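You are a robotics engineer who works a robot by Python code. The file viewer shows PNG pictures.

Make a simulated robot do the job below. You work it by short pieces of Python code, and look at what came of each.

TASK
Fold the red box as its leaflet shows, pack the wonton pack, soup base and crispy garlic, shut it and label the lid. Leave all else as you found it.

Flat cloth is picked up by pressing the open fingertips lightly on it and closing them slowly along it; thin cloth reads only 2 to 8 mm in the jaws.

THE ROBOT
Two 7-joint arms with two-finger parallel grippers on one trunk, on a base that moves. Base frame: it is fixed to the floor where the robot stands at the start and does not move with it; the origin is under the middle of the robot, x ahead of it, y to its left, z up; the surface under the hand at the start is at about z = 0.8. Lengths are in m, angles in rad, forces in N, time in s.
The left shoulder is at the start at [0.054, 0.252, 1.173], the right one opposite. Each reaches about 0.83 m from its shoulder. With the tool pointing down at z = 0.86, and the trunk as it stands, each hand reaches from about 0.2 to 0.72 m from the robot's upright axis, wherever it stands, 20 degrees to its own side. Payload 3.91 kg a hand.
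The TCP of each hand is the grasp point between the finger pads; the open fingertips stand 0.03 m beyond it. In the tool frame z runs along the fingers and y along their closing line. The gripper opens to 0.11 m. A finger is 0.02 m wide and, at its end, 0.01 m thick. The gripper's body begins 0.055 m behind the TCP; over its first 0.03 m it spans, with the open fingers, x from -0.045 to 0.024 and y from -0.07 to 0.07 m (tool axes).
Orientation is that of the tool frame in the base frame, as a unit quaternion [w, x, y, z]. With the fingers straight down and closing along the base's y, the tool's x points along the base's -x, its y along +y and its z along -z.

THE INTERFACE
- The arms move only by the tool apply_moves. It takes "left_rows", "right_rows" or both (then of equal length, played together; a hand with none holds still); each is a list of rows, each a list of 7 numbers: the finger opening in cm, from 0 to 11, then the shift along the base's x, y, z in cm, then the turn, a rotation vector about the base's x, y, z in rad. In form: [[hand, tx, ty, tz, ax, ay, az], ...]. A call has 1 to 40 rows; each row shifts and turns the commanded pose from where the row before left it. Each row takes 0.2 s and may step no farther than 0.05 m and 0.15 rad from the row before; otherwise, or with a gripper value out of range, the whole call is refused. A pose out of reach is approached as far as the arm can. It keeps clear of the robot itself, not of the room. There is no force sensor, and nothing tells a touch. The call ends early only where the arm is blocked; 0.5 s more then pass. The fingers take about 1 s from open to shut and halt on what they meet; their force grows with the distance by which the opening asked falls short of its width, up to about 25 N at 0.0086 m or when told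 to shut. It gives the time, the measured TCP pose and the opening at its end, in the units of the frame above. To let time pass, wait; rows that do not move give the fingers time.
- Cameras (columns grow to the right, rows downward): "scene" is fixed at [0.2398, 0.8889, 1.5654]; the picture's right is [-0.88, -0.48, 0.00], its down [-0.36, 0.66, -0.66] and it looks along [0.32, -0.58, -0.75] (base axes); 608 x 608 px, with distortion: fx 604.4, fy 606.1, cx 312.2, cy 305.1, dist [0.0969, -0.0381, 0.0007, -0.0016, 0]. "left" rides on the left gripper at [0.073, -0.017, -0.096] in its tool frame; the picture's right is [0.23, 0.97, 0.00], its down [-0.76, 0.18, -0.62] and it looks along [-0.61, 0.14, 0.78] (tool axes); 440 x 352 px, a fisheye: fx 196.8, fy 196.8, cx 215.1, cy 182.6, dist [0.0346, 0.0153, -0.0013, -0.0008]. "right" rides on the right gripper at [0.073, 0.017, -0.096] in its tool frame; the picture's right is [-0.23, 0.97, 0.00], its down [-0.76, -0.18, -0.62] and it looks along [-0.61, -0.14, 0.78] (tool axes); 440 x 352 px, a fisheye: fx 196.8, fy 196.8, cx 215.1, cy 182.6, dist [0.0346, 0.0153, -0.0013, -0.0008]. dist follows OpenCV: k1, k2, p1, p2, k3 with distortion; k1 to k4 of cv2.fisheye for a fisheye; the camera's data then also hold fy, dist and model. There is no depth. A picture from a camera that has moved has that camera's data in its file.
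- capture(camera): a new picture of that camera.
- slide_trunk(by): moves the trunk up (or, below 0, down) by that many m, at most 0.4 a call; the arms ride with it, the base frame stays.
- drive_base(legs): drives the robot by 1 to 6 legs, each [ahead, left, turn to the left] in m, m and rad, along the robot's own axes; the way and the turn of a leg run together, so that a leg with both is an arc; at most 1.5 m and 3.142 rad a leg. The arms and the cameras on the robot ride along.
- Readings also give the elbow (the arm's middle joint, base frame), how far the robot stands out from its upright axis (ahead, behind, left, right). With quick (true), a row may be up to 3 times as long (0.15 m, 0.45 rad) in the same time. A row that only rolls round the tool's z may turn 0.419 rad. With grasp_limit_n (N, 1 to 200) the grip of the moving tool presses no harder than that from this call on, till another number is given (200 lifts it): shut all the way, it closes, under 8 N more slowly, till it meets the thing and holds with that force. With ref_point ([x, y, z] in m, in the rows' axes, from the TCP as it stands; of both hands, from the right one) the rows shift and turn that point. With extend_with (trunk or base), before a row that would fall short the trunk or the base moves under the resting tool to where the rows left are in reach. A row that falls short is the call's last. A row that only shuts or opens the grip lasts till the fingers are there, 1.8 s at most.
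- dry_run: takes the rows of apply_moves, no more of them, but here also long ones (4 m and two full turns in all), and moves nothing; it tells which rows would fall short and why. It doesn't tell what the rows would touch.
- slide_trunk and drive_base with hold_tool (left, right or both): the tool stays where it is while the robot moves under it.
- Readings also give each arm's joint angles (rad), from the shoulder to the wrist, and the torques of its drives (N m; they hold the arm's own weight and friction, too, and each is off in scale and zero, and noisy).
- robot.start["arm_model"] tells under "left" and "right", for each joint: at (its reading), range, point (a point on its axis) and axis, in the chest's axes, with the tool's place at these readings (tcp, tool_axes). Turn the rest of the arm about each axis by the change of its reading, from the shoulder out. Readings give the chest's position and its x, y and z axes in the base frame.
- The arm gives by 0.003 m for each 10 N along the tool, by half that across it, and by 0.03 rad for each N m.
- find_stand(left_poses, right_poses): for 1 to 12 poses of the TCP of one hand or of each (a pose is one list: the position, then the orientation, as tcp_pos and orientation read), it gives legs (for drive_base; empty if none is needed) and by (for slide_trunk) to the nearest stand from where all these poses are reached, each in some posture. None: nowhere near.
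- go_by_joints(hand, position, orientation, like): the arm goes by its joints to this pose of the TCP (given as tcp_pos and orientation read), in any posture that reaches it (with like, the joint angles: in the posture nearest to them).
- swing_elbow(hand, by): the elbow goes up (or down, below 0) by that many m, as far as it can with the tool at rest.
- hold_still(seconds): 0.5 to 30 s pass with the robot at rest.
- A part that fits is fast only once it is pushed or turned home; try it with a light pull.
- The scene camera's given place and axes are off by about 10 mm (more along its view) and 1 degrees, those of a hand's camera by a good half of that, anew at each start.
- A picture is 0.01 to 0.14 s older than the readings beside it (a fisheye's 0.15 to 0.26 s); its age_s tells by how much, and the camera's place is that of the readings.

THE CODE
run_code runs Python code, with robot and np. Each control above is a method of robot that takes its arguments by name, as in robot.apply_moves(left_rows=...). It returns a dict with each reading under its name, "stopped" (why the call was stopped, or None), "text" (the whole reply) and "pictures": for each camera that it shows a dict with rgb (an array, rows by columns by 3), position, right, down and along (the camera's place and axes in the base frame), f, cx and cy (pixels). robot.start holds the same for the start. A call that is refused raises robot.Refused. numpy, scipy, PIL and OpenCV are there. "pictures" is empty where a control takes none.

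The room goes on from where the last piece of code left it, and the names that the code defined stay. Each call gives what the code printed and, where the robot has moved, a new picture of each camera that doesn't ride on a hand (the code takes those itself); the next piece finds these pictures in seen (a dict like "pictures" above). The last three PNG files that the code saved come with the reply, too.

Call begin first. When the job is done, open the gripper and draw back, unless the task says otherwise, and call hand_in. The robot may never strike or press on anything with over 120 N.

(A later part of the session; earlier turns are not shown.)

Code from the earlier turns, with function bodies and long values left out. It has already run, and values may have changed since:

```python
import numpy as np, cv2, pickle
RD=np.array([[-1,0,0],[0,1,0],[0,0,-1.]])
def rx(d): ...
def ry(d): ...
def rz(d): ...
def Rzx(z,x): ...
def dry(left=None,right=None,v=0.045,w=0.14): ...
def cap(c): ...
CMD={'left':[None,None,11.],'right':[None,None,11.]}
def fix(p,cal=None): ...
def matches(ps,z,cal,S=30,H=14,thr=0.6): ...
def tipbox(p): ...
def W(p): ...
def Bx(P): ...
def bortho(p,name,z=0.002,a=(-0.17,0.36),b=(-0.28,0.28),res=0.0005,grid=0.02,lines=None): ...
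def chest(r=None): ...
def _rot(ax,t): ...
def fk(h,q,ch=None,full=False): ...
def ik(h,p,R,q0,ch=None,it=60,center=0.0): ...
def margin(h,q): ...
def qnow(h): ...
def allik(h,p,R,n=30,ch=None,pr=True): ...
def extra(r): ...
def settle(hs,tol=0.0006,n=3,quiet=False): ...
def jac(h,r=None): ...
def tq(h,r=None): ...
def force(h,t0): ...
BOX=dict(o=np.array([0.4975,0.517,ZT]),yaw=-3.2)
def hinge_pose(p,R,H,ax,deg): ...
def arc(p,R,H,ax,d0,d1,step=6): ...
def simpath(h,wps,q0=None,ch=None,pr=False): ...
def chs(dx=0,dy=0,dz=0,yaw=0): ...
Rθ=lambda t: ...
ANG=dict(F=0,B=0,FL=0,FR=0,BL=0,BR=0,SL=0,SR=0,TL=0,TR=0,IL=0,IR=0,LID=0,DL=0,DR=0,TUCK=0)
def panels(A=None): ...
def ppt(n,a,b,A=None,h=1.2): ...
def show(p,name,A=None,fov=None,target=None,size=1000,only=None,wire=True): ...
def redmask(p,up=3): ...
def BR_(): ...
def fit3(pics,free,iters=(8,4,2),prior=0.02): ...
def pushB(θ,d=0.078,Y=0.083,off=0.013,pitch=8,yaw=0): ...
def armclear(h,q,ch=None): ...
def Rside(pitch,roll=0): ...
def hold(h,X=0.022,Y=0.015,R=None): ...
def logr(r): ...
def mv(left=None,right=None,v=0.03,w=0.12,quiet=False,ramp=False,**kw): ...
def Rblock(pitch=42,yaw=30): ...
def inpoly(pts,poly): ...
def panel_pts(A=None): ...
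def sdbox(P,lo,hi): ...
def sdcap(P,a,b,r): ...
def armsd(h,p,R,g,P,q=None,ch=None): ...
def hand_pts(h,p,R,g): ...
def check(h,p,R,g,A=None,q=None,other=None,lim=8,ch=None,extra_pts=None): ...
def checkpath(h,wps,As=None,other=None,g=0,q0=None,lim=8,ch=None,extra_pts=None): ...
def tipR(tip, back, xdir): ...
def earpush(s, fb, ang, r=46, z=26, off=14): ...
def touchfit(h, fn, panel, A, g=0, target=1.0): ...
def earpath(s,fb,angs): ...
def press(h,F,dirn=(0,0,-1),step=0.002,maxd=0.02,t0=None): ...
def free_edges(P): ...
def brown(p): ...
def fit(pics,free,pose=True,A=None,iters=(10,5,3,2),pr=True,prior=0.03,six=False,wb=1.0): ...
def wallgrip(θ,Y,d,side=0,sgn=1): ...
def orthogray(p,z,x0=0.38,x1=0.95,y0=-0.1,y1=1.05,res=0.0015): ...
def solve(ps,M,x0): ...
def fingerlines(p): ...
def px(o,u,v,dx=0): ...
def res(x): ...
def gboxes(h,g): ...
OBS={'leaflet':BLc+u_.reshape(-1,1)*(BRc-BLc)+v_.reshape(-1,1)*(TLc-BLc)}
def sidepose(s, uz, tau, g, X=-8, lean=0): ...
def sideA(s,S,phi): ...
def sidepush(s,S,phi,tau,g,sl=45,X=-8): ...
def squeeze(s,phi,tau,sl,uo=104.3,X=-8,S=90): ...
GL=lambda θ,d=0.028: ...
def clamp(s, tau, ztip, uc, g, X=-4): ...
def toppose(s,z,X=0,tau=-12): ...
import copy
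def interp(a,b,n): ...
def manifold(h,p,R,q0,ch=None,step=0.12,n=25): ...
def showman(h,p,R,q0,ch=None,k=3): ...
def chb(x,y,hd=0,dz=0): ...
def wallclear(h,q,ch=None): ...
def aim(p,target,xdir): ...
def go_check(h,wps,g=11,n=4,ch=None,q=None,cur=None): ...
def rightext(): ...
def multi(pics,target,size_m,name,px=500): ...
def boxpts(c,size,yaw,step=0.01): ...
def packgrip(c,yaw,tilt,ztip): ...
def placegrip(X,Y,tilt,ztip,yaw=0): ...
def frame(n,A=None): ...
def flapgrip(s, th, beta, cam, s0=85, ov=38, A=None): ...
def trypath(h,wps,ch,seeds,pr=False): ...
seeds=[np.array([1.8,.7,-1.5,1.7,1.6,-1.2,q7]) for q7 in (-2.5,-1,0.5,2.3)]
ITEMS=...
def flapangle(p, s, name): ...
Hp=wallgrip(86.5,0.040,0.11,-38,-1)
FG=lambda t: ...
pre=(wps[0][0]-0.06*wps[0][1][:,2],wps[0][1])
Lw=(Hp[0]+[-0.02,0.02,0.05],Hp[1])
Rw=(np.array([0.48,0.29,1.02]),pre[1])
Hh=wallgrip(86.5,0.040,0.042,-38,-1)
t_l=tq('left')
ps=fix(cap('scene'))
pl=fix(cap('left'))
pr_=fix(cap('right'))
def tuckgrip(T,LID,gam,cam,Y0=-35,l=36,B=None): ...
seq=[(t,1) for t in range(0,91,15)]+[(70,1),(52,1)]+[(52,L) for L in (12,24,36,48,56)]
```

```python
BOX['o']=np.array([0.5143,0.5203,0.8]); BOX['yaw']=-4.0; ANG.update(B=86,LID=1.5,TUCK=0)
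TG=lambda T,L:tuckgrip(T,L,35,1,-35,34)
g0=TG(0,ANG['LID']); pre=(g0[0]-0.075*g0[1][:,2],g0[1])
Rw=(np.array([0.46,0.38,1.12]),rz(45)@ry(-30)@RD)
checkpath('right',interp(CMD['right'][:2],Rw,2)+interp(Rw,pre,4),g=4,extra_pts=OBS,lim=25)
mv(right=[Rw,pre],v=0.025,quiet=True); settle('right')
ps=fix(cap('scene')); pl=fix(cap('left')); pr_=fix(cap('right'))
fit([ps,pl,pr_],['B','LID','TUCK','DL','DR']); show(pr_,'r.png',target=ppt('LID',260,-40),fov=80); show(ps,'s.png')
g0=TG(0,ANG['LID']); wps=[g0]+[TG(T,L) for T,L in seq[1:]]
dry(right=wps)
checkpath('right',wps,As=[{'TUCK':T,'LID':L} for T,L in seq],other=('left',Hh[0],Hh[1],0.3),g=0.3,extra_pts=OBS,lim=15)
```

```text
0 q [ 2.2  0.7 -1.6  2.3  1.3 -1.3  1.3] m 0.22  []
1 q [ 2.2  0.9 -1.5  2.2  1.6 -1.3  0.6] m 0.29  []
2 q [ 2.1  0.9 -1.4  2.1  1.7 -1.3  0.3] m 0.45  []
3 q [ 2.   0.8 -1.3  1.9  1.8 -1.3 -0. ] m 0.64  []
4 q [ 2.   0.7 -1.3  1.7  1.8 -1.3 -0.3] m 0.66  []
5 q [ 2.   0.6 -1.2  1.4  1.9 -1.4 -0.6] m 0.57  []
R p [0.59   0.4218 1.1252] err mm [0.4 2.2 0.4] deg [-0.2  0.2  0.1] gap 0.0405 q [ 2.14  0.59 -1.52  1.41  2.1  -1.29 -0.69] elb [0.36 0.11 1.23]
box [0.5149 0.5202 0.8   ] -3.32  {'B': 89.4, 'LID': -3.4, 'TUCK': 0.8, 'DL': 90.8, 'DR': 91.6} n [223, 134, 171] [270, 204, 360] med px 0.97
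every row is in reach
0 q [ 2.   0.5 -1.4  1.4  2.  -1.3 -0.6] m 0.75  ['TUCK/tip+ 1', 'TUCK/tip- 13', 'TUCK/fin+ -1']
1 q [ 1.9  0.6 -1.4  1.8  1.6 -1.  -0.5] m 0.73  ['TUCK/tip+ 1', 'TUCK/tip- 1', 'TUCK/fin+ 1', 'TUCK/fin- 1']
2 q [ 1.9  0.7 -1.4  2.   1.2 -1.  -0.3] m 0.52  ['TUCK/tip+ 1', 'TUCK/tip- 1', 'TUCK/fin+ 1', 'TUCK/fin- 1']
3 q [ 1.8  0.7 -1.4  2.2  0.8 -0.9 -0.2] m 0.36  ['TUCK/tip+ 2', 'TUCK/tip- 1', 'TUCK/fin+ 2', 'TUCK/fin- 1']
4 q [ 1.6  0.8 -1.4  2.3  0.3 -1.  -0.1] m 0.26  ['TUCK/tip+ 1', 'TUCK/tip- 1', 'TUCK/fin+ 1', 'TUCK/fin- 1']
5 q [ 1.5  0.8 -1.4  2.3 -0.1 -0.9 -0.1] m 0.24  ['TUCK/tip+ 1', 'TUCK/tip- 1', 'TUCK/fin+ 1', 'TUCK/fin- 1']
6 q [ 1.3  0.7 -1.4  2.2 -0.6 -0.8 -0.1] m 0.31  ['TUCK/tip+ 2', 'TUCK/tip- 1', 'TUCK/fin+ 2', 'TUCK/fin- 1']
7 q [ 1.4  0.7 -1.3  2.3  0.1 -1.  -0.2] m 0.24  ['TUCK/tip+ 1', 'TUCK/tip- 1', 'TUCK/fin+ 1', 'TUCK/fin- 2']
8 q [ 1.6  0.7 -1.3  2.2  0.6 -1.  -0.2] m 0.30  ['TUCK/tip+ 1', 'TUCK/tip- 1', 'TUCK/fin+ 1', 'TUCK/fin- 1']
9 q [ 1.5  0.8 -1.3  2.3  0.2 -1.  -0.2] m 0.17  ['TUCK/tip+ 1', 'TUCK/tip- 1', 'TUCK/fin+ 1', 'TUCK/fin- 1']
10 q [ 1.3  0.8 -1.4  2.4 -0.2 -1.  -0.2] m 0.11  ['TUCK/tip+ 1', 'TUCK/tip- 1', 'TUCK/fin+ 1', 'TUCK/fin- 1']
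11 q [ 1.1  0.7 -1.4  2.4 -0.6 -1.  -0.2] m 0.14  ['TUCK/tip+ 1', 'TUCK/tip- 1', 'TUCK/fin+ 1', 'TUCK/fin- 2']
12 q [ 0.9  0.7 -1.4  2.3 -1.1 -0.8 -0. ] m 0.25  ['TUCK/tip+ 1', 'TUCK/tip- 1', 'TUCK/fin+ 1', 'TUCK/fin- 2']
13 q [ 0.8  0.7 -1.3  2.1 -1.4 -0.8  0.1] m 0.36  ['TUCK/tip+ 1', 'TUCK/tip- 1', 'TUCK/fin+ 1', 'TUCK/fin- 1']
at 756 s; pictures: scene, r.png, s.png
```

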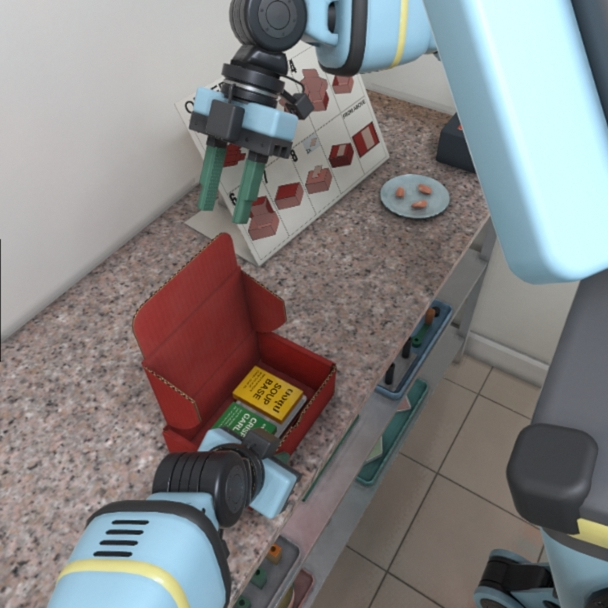

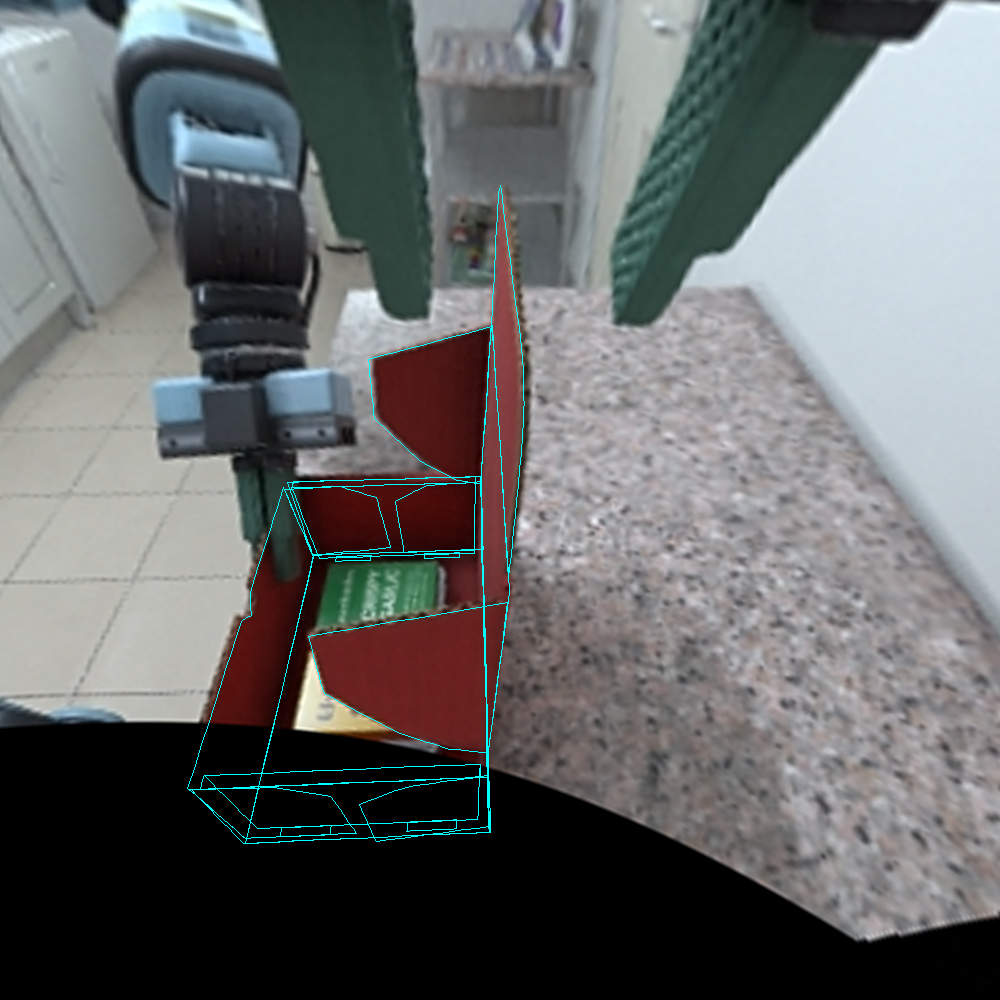

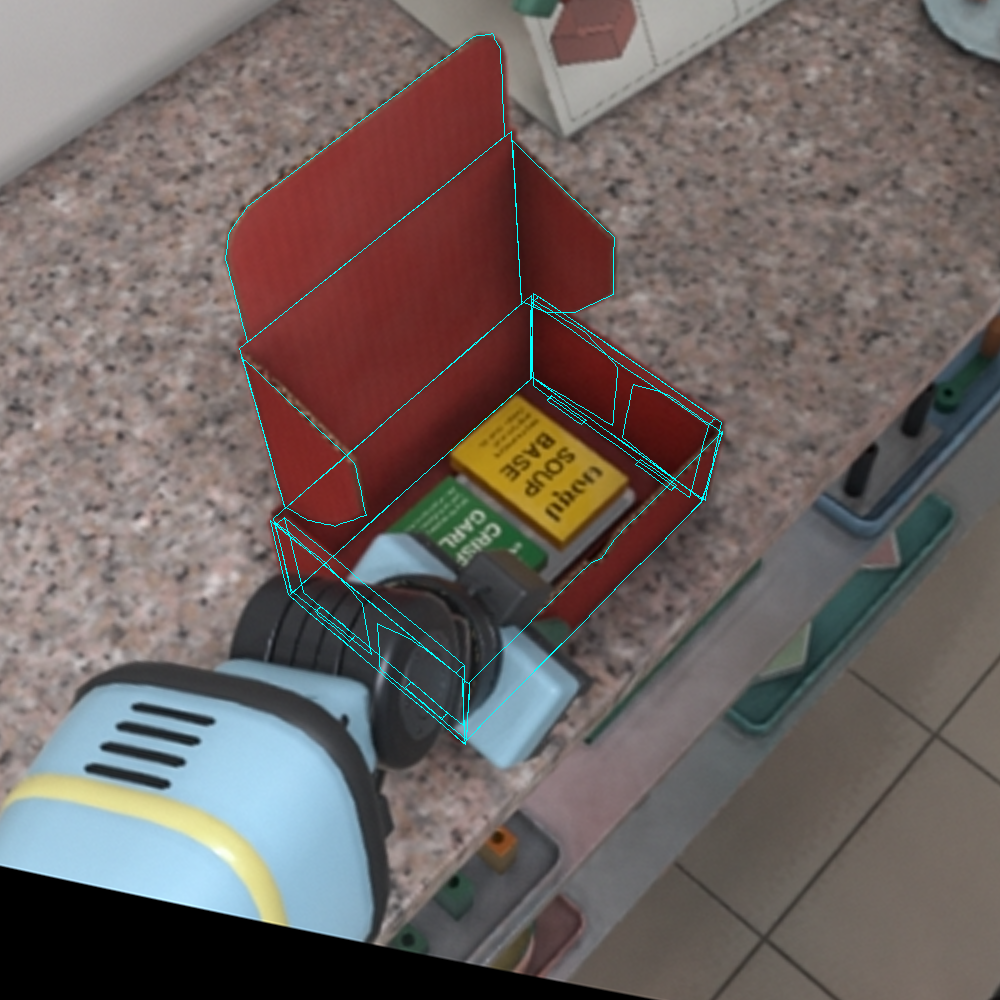

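```python
ANG.update(B=88.5,LID=-2.5,TUCK=0,DL=91.2,DR=91.2); BOX['o']=np.array([0.5147,0.5203,0.8]); BOX['yaw']=-3.6
L0=-2.5
mv(right=TG(0,L0)+(3.5,),v=0.015,quiet=True); settle('right')
mv(right=(None,None,0,1),quiet=True); mv(right=(None,None,0,2))
dn=np.array([0,0,-0.0015])
def TGd(T,L,d=dn): p,R=TG(T,L); return p+d,R
mv(right=[TGd(t,L0) for t in range(0,49,6)],v=0.02,w=0.07); print(force('left',t_l).round(1))
mv(right=[TGd(t,L0) for t in range(54,91,6)],v=0.02,w=0.07); print(force('left',t_l).round(1))
ps=fix(cap('scene')); pl=fix(cap('left')); pr_=fix(cap('right')); A0=dict(ANG); B0=copy.deepcopy(BOX)
fit([ps,pl,pr_],['B','LID','TUCK'],A={'TUCK':88}); show(ps,'s.png'); show(pr_,'r.png',target=ppt('LID',250,0),fov=100); ANG.update(A0); BOX.update(B0)
mv(right=[TGd(t,L0) for t in range(84,53,-6)],v=0.02,w=0.07)
```

```text
R p [0.5922 0.463  1.0634] err mm [ 0.  -0.1  0.1] deg [ 0.1 -0.1  0.2] gap 0.0352 q [ 2.05  0.51 -1.55  1.4   2.05 -1.18 -0.68] elb [0.38 0.14 1.2 ]
R p [0.5921 0.4637 1.0643] err mm [-0.1  0.6  1. ] deg [ 0.1 -0.3 -0.2] gap 0.0024 q [ 2.05  0.51 -1.55  1.41  2.05 -1.18 -0.67] elb [0.38 0.14 1.2 ]
R p [0.5457 0.4662 1.0473] err mm [-1.8  0.3  1.8] deg [-0.2  0.1 -0.3] gap 0.0024 q [ 2.07  0.73 -1.73  2.11  0.83 -0.78 -0.03] elb [0.34 0.07 1.19]
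[-0.9  2.9 12.9]
R p [0.5286 0.4683 1.0099] err mm [-1.2  1.3  2.4] deg [ 0.  -0.  -0.2] gap 0.0024 q [ 1.61  0.74 -1.7   2.21 -0.47 -0.96  0.16] elb [0.32 0.07 1.08]
[-0.7  3.9 12.9]
box [0.5152 0.5181 0.8   ] -3.38  {'B': 86.0, 'LID': 3.1, 'TUCK': 87.1} n [249, 139, 93] [298, 206, 245] med px 1.00
R p [0.5422 0.467  1.0417] err mm [-1.1  0.8  0.7] deg [ 0.  -0.7 -0.1] gap 0.0024 q [ 1.99  0.74 -1.7   2.17  0.6  -0.82  0.04] elb [0.34 0.07 1.17]
at 770 s; pictures: scene, s.png, r.png
```

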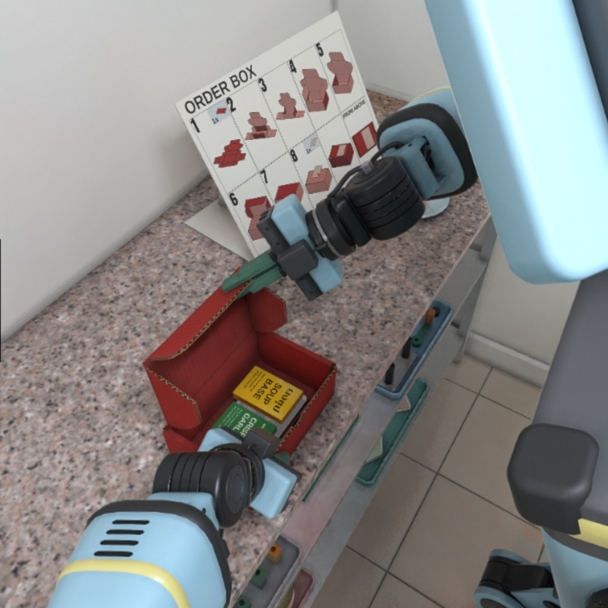

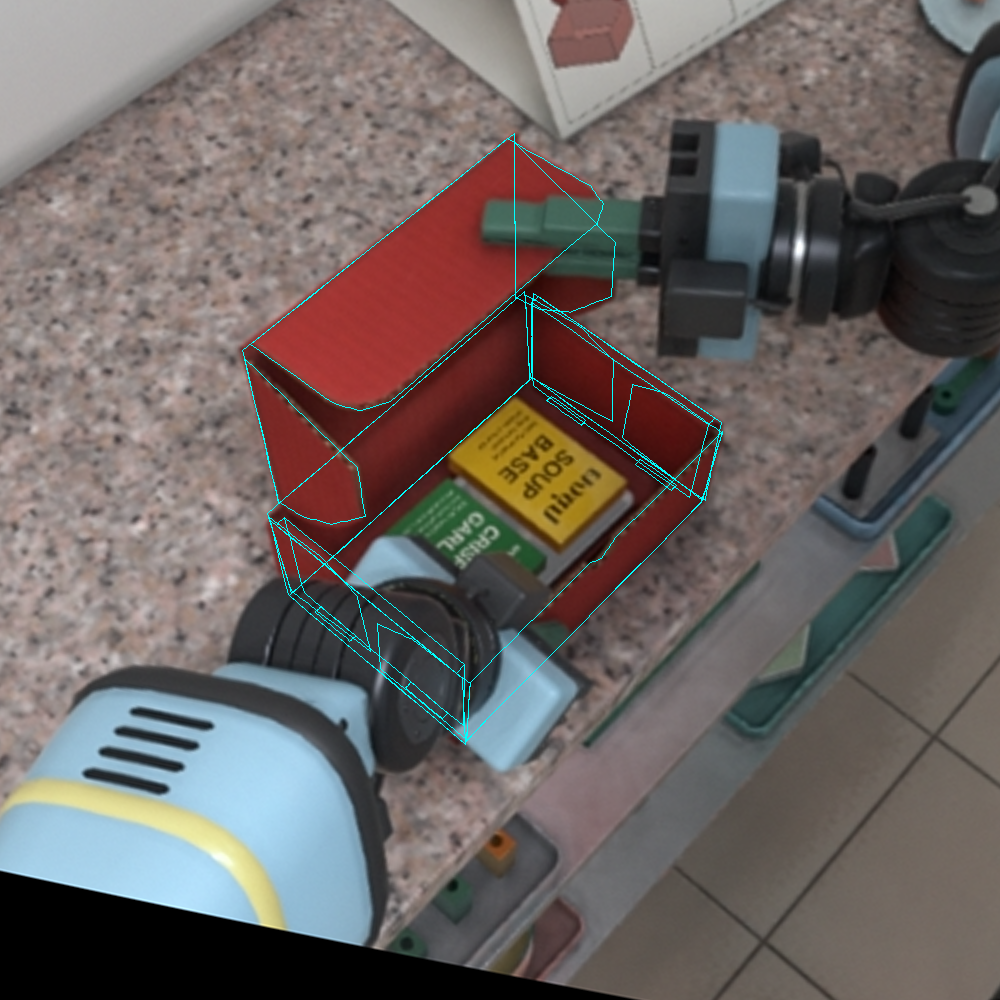

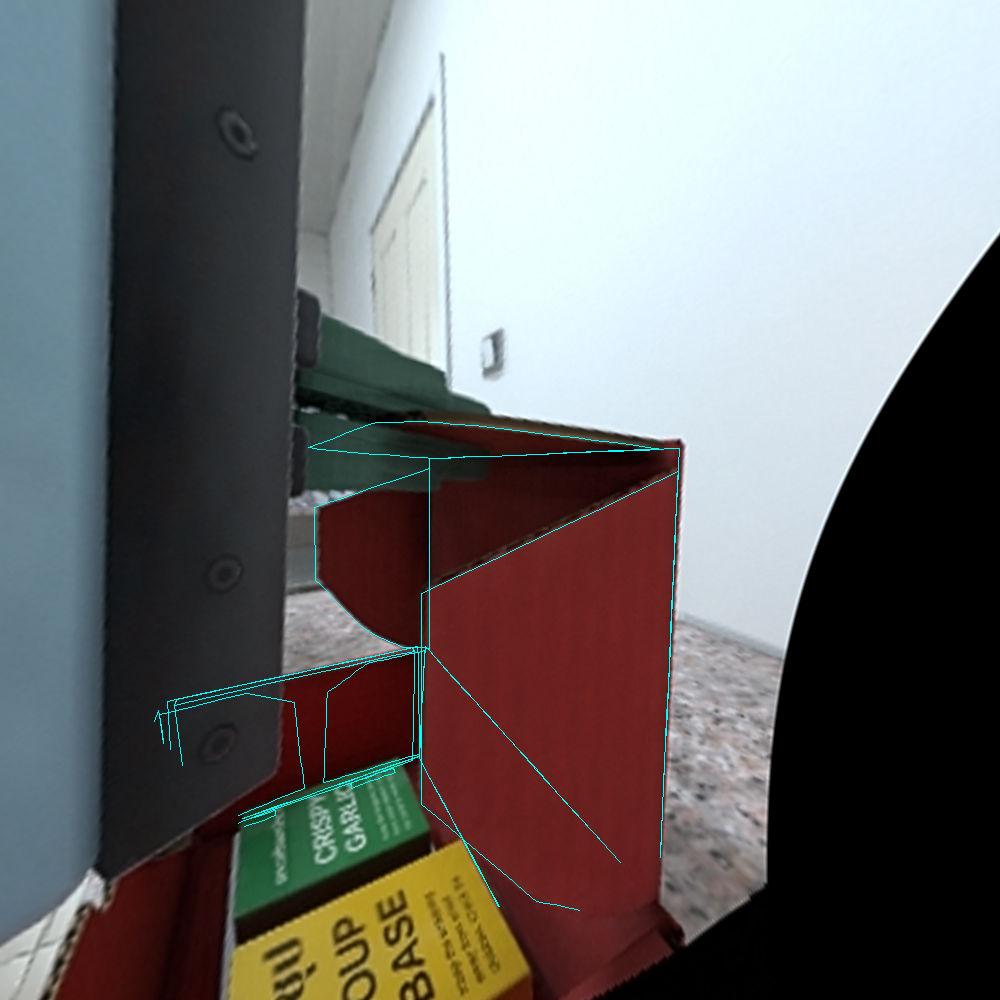

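```python
mv(left=(Hh[0],None),v=0.003,quiet=True); mv(left=(None,None,2.4,3),quiet=True)
Lv=tipR([-25,190,135],[0,0.55,0.83],[0,1,0])
Hp=wallgrip(86.5,0.040,0.11,-38,-1)
mv(left=[(Hp[0],Hp[1],2.4),(Lv[0],Lv[1],11)],v=0.02,quiet=True)
ANG.update(B=87.5,TUCK=52)
def TGc(T,L,c=0.002):
    p,R=TG(T,L); u=frame('LID',{'LID':L})[:,0]; return p-c*u,R
t_r=tq('right')
mv(right=[TGc(52,L) for L in (0,4,8,12,16,20,24,28,32)],v=0.012,w=0.05); 
ps=fix(cap('scene')); pl=fix(cap('left')); pr_=fix(cap('right'))
fit([ps,pl,pr_],['B','LID','TUCK'],A={'LID':32}); show(ps,'s.png'); show(pl,'l.png',wire=False); show(pr_,'r.png',target=ppt('LID',200,0),fov=100,wire=False)
```

```text
R p [0.4592 0.4719 0.9978] err mm [-2.7  0.6  2.1] deg [ 0.3 -0.9  0. ] gap 0.0024 q [ 1.6   0.74 -1.81  2.4  -0.5  -1.15  0.16] elb [0.32 0.07 1.07]
box [0.5148 0.5189 0.8   ] -3.61  {'B': 90.0, 'LID': 30.1, 'TUCK': 50.8} n [295, 167, 157] [258, 390, 211] med px 0.95
at 779 s; pictures: scene, s.png, l.png, r.png
```

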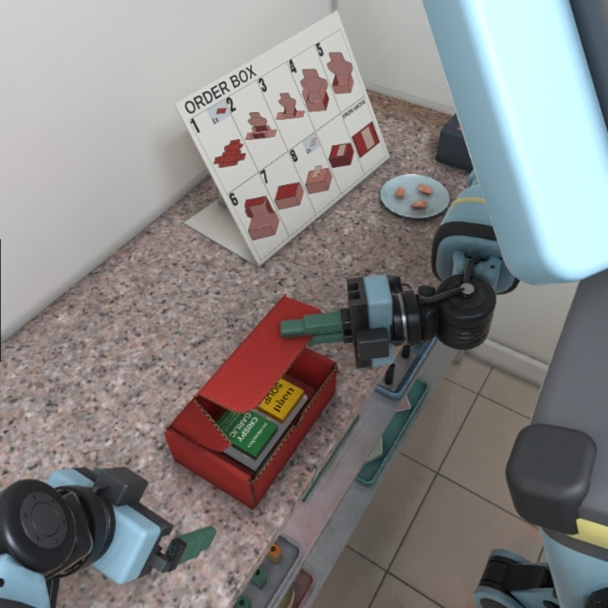

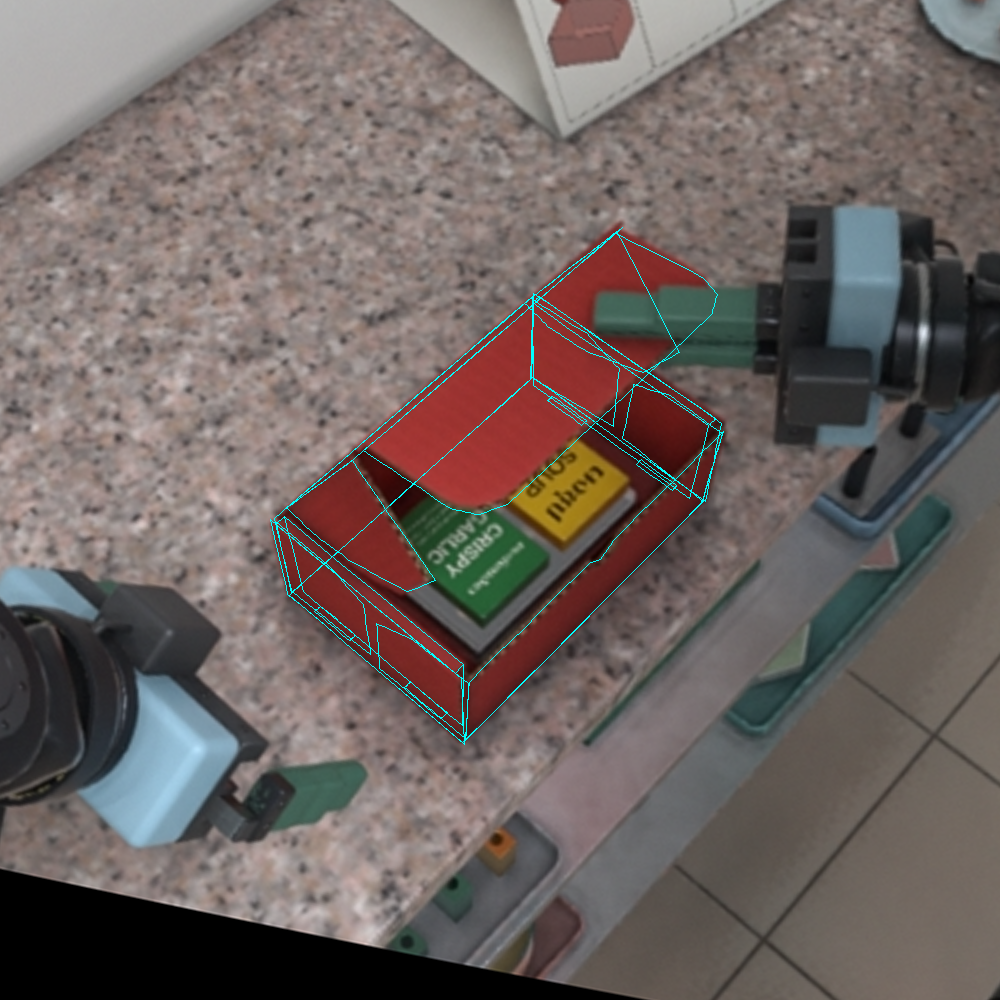

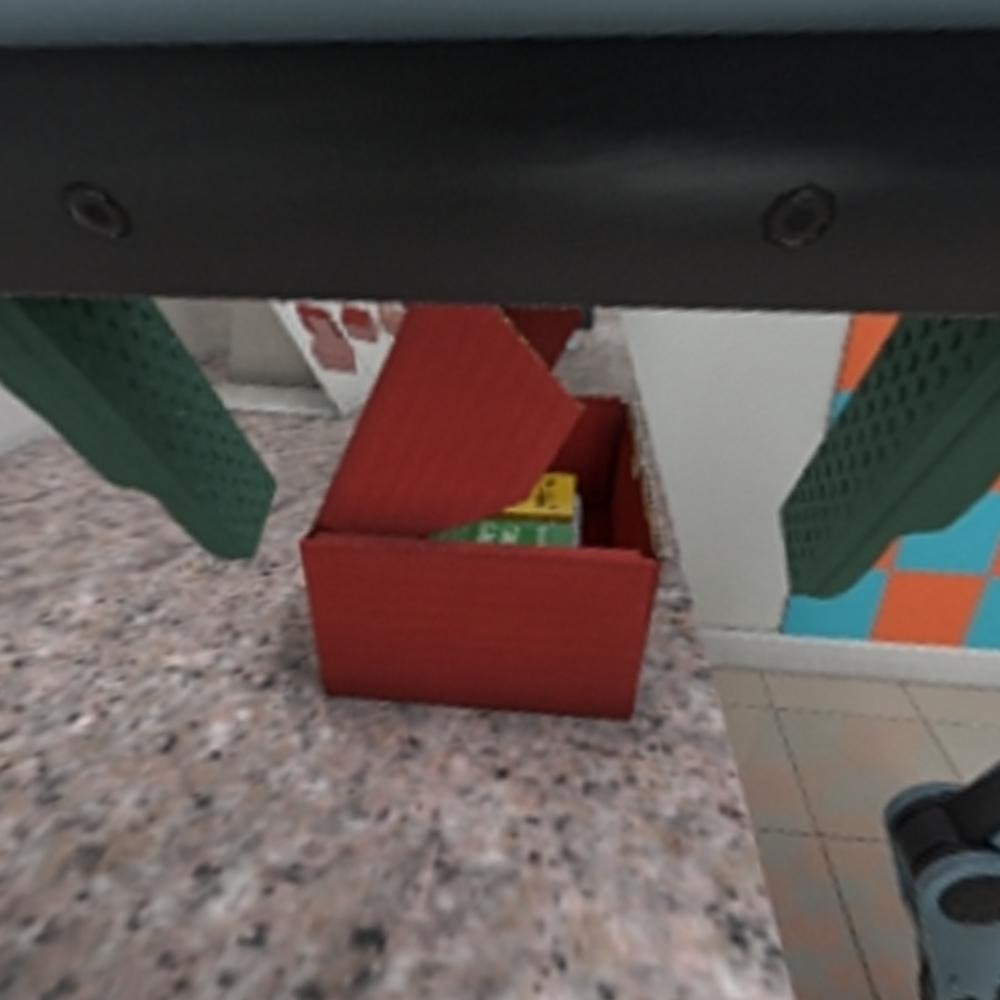

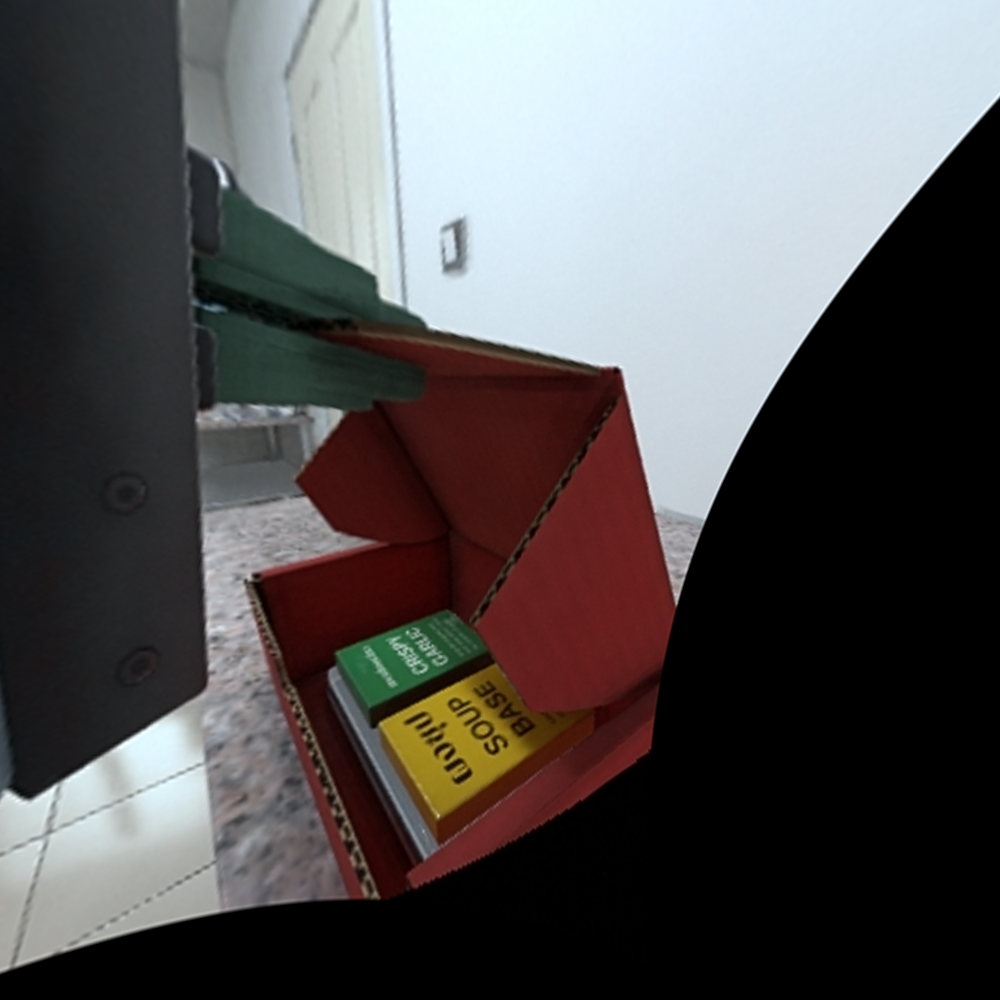

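```python
ANG.update(B=89,TUCK=52); BOX['o']=np.array([0.5148,0.5198,0.8]); BOX['yaw']=-3.6
wps=[TGc(52,L,0.001) for L in (34,38,42,46,50,54)]
dry(right=wps)
mv(right=wps,v=0.012,w=0.05)
ps=fix(cap('scene')); pl=fix(cap('left')); pr_=fix(cap('right'))
fit([ps,pl,pr_],['B','LID','TUCK'],A={'LID':53}); show(ps,'s.png'); show(pl,'l.png',wire=True); show(pr_,'r.png',target=ppt('LID',200,0),fov=100,wire=False)
```

```text
every row is in reach
R p [0.4201 0.4735 0.941 ] err mm [-2.6  0.2  1.7] deg [-0.  -0.3  0.2] gap 0.0024 q [ 1.36  0.68 -1.96  2.2  -1.21 -1.25  0.21] elb [0.3  0.08 1.  ]
box [0.5158 0.5188 0.8   ] -3.43  {'B': 91.4, 'LID': 50.7, 'TUCK': 53.1} n [248, 237, 137] [140, 102, 212] med px 0.63
at 781 s; pictures: scene, s.png, l.png, r.png
```

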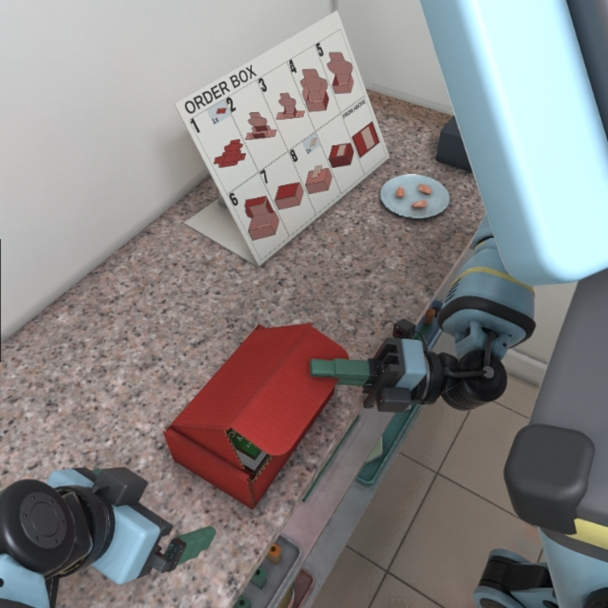

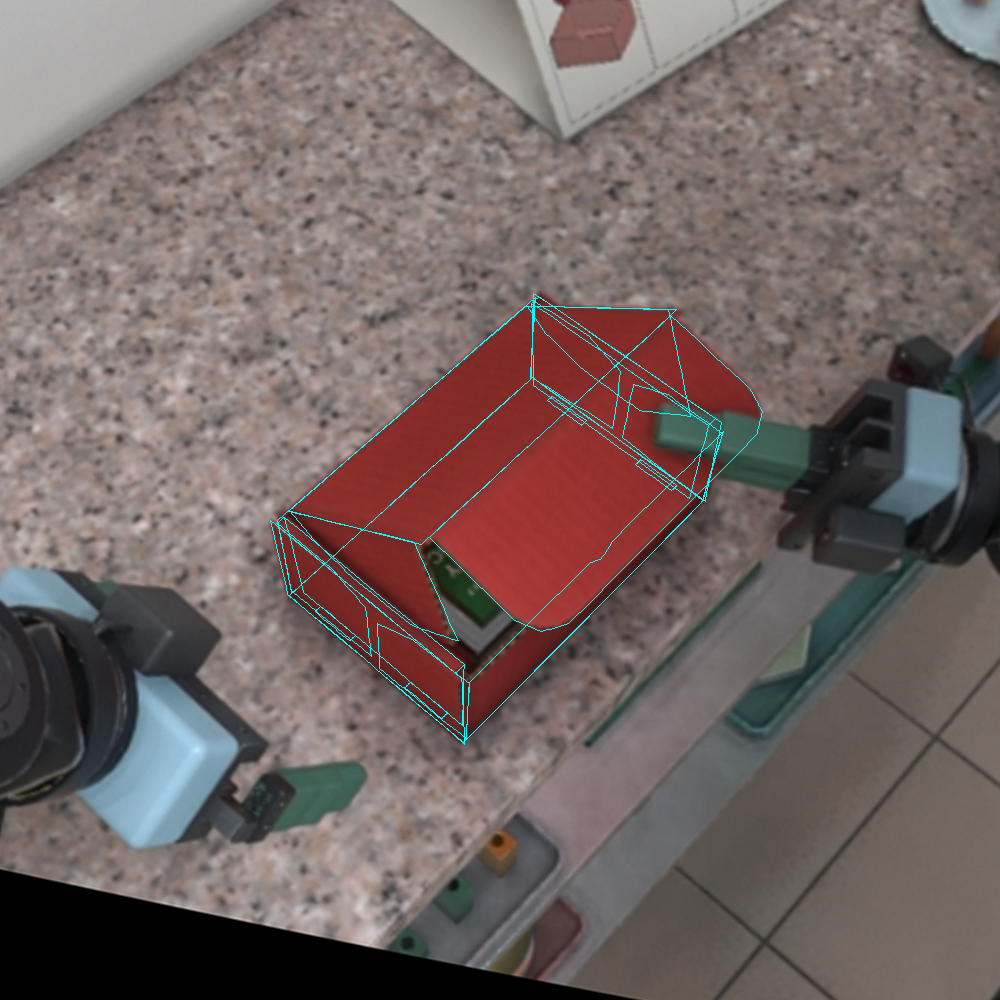

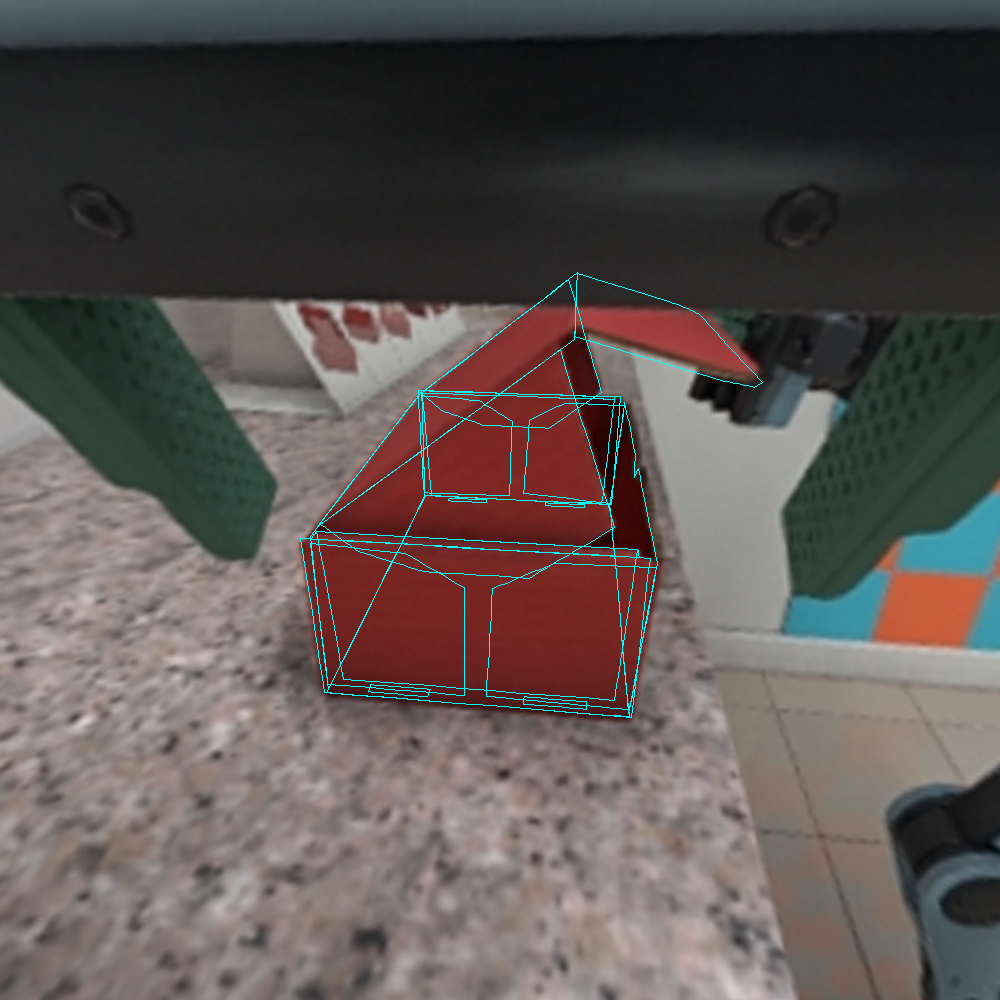

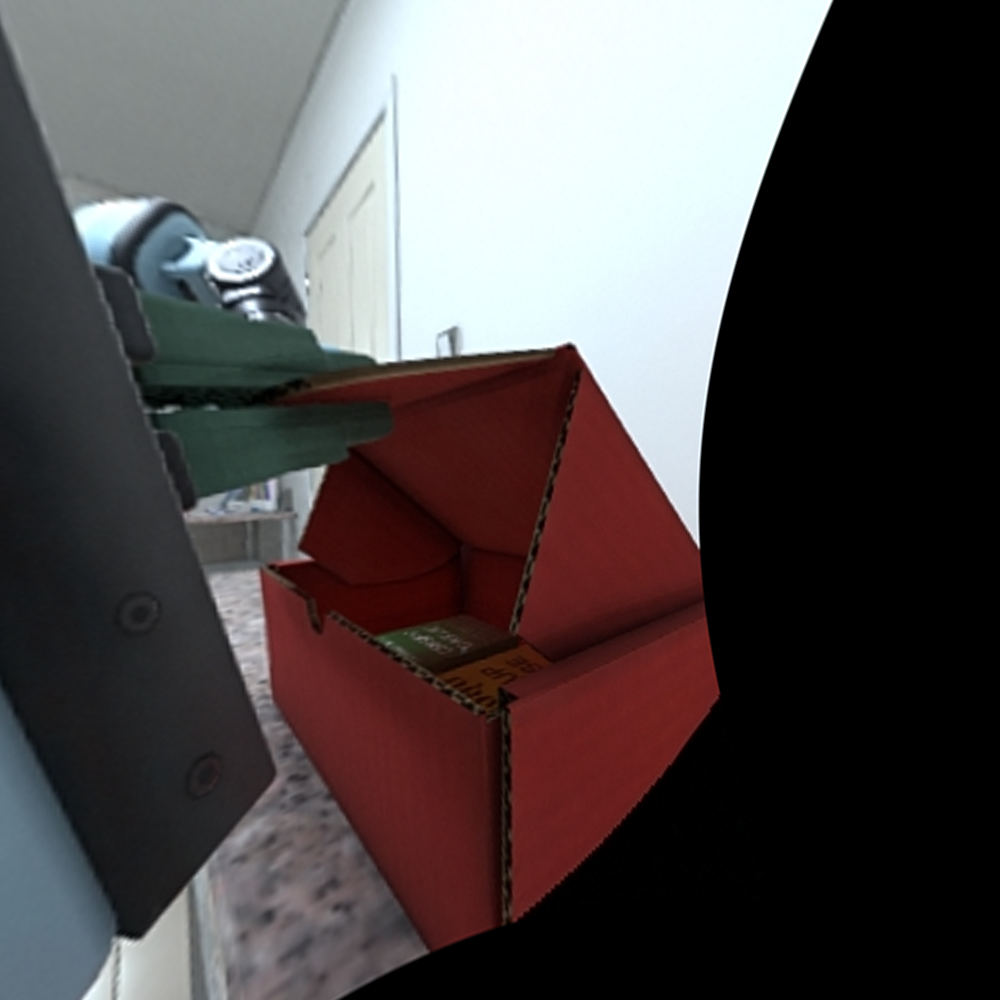

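```python
BOX['o']=np.array([0.5155,0.5192,0.8]); BOX['yaw']=-3.5; ANG.update(B=91.2,LID=50.9,TUCK=53)
def Vpose(al,T,a=42,b=42,Y=15,side=0,B=None,gap=0):
    B=ANG['B'] if B is None else B; A={'B':B,'LID':180-B-al,'TUCK':T}
    PA=Bx(ppt('LID',270-a,Y,A,h=-0.1-gap))*1000; PB=Bx(ppt('TUCK',270+b,Y,A,h=-0.1-gap))*1000
    d=PA-PB; g=np.linalg.norm(d); d/=g; up=np.array([-d[2],0,d[0]]); back=up*np.cos(np.radians(side))+np.array([0,1,0])*np.sin(np.radians(side))
    p,R=tipR((PA+PB)/2,back,[0,1,0]); return (p,R,g/10),A
def backstop(X,Y=10,z=58,g=4,tilt=28,lean=8,cam=-1):
    R=BR_()@rx(tilt)@ry(lean)@(RD if cam<0 else rz(180)@RD)
    return W(np.array([X+10*np.cos(np.radians(lean)),Y,z])/1000)-0.03*R[:,2],R,g
Rcur=('right',CMD['right'][0],CMD['right'][1],0.3)
v0,A=Vpose(38,53); print(v0[0].round(3),v0[1][:,2].round(2),v0[2])
vup=(v0[0]-0.06*v0[1][:,2],v0[1],v0[2])
checkpath('left',interp(CMD['left'][:2],vup,4)+[v0],g=v0[2],other=Rcur,extra_pts=OBS,lim=15)
S=[(38,53),(38,70),(38,85),(38,105),(30,105),(24,105)]
for cam in (-1,1):
    bs=backstop(67,cam=cam); print('backstop cam',cam,bs[0].round(3),bs[1][:,2].round(2))
    b=trypath('right',[bs],None,seeds); print(b[4][0].round(2),b[1]); qb=b[4][0]
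    for al,T in S:
        v,A=Vpose(al,T); print(al,T,round(v[2],2),'R:',check('right',*bs,A,qb,('left',)+v,15,None,OBS),'L:',check('left',*v,A,None,None,10,None,ITEMS),'tip',(Bx(ppt('TUCK',342,0,A))*1000).round(0))
```

```text
[0.484 0.536 0.969] [-0.2   0.01 -0.98] 7.63346006886557
0 q [ 2.   0.8 -1.7  1.8  1.9 -1.2 -0.7] m 0.67  []
1 q [ 2.   0.6 -1.6  1.8  1.8 -1.3 -0.5] m 0.66  []
2 q [ 2.   0.4 -1.6  1.6  1.8 -1.5 -0.4] m 0.51  []
3 q [ 2.1  0.2 -1.6  1.5  1.9 -1.6 -0.4] m 0.38  []
4 q [ 2.   0.2 -1.7  1.5  1.8 -1.5 -0.3] m 0.46  ['LID/tip+ 1', 'TUCK/tip- 2']
backstop cam -1 [0.596 0.51  0.884] [-0.11  0.47 -0.87]
[ 1.65  0.27 -1.37  1.13  1.67 -1.26  0.78] 0.6672324887158374
38 53 7.63 R: ['B/tip+ 3', 'B/tip- 2', 'B/fin- 6', 'LID/tip+ 4', 'LID/tip- 8', 'LID/fin- 7', 'OTHER/body 22', 'OTHER/flange 20', 'OTHER/cam 3', 'OTHER/brk 25'] L: ['LID/tip+ 1', 'TUCK/tip- 1'] tip [-104.    0.  138.]
38 70 7.03 R: ['B/tip+ 3', 'B/tip- 2', 'B/fin- 6', 'LID/tip+ 4', 'LID/tip- 8', 'LID/fin- 7', 'OTHER/flange 27', 'OTHER/cam 8'] L: ['LID/tip+ 1', 'TUCK/tip- 1'] tip [-96.   0. 119.]
38 85 6.37 R: ['B/tip+ 3', 'B/tip- 2', 'B/fin- 6', 'LID/tip+ 4', 'LID/tip- 8', 'LID/fin- 7', 'OTHER/cam 16'] L: ['LID/tip+ 1', 'TUCK/tip- 1'] tip [-84.  -0. 104.]
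38 105 5.32 R: ['B/tip+ 3', 'B/tip- 2', 'B/fin- 6', 'LID/tip+ 4', 'LID/tip- 8', 'LID/fin- 7', 'OTHER/cam 23'] L: ['LID/tip+ 1', 'TUCK/tip- 1'] tip [-63.   0.  90.]
30 105 5.32 R: ['B/tip+ 3', 'B/tip- 2', 'B/fin- 6', 'LID/tip+ 4', 'LID/tip- 8', 'LID/fin- 7', 'OTHER/cam 21'] L: ['LID/tip+ 1', 'TUCK/tip- 1'] tip [-63.  -0.  73.]
24 105 5.32 R: ['B/tip+ 3', 'B/tip- 2', 'B/fin- 6', 'LID/tip+ 4', 'LID/tip- 8', 'LID/fin- 7', 'OTHER/cam 21'] L: ['F/tip- 9', 'LID/tip+ 1', 'TUCK/tip- 1'] tip [-62.  -0.  59.]
backstop cam 1 [0.596 0.51  0.884] [-0.11  0.47 -0.87]
[ 1.62  0.26 -1.32  1.13  1.63 -1.29 -2.36] 0.6419838759498173
38 53 7.63 R: ['B/tip+ 2', 'B/tip- 3', 'B/fin+ 6', 'LID/tip+ 8', 'LID/tip- 4', 'LID/fin+ 7', 'OTHER/body 22', 'OTHER/flange 20'] L: ['LID/tip+ 1', 'TUCK/tip- 1'] tip [-104.    0.  138.]
38 70 7.03 R: ['B/tip+ 2', 'B/tip- 3', 'B/fin+ 6', 'LID/tip+ 8', 'LID/tip- 4', 'LID/fin+ 7', 'OTHER/flange 27'] L: ['LID/tip+ 1', 'TUCK/tip- 1'] tip [-96.   0. 119.]
38 85 6.37 R: ['B/tip+ 2', 'B/tip- 3', 'B/fin+ 6', 'LID/tip+ 8', 'LID/tip- 4', 'LID/fin+ 7'] L: ['LID/tip+ 1', 'TUCK/tip- 1'] tip [-84.  -0. 104.]
38 105 5.32 R: ['B/tip+ 2', 'B/tip- 3', 'B/fin+ 6', 'LID/tip+ 8', 'LID/tip- 4', 'LID/fin+ 7'] L: ['LID/tip+ 1', 'TUCK/tip- 1'] tip [-63.   0.  90.]
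30 105 5.32 R: ['B/tip+ 2', 'B/tip- 3', 'B/fin+ 6', 'LID/tip+ 8', 'LID/tip- 4', 'LID/fin+ 7'] L: ['LID/tip+ 1', 'TUCK/tip- 1'] tip [-63.  -0.  73.]
24 105 5.32 R: ['B/tip+ 2', 'B/tip- 3', 'B/fin+ 6', 'LID/tip+ 8', 'LID/tip- 4', 'LID/fin+ 7'] L: ['F/tip- 9', 'LID/tip+ 1', 'TUCK/tip- 1'] tip [-62.  -0.  59.]
at 781 s; pictures: none, as the robot has not moved
```

```python
YV=18
v0,A=Vpose(38,53,Y=YV); vup=(v0[0]-0.05*v0[1][:,2],v0[1],v0[2])
mv(left=[(CMD['left'][0]+[0,0,0.07],None,8),vup],v=0.025,quiet=True); settle('left')
pl=fix(cap('left')); show(pl,'l0.png',target=ppt('LID',270,30),fov=100)
mv(left=(v0[0]-0.012*v0[1][:,2],v0[1]),v=0.012,quiet=True); settle('left',quiet=True); t_l=tq('left')
mv(left=v0,v=0.004); print(force('left',t_l).round(1))
mv(right=(None,None,3.0,5)); print(force('left',t_l).round(1))
p,R=CMD['right'][0],CMD['right'][1]
mv(right=(p-0.075*R[:,2],None),v=0.015); print(force('left',t_l).round(1))
ps=fix(cap('scene')); pl=fix(cap('left')); pr_=fix(cap('right'))
fit([ps,pl,pr_],['B','LID','TUCK']); show(pl,'l.png',target=ppt('LID',270,30),fov=110); show(pr_,'r.png')
```

```text
L p [0.4936 0.5364 1.019 ] err mm [-0.6 -2.1  1.1] deg [0.1 0.1 0.3] gap 0.0766 q [ 2.27  0.18 -1.88  1.48  2.08 -1.44 -0.44] elb [0.4  0.81 1.26]
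L p [0.4839 0.5384 0.9697] err mm [-0.3 -0.7  0.8] deg [-0.3 -0.2 -0.3] gap 0.0766 q [ 2.22  0.19 -1.95  1.53  2.02 -1.33 -0.42] elb [0.41 0.81 1.24]
[ 1.4 -1.6  0.1]
R p [0.4217 0.4729 0.9407] err mm [-1.  -0.4  1.4] deg [-0.1 -0.1  0. ] gap 0.0303 q [ 1.37  0.68 -1.98  2.19 -1.2  -1.26  0.22] elb [0.3  0.09 1.01]
[ 1.9 -0.8  1.2]
R p [0.3598 0.4346 0.9227] err mm [-0.9  0.5 -0.7] deg [-0.1 -0.   0.1] gap 0.0303 q [ 1.27  0.8  -2.08  2.28 -1.41 -1.32  0.22] elb [0.25 0.06 1.  ]
[ 2.7 -1.1  0.4]
box [0.5185 0.5185 0.8   ] -3.45  {'B': 91.9, 'LID': 49.7, 'TUCK': 52.1} n [147, 110, 248] [152, 56, 378] med px 0.76
at 793 s; pictures: scene, l0.png, l.png, r.png
```

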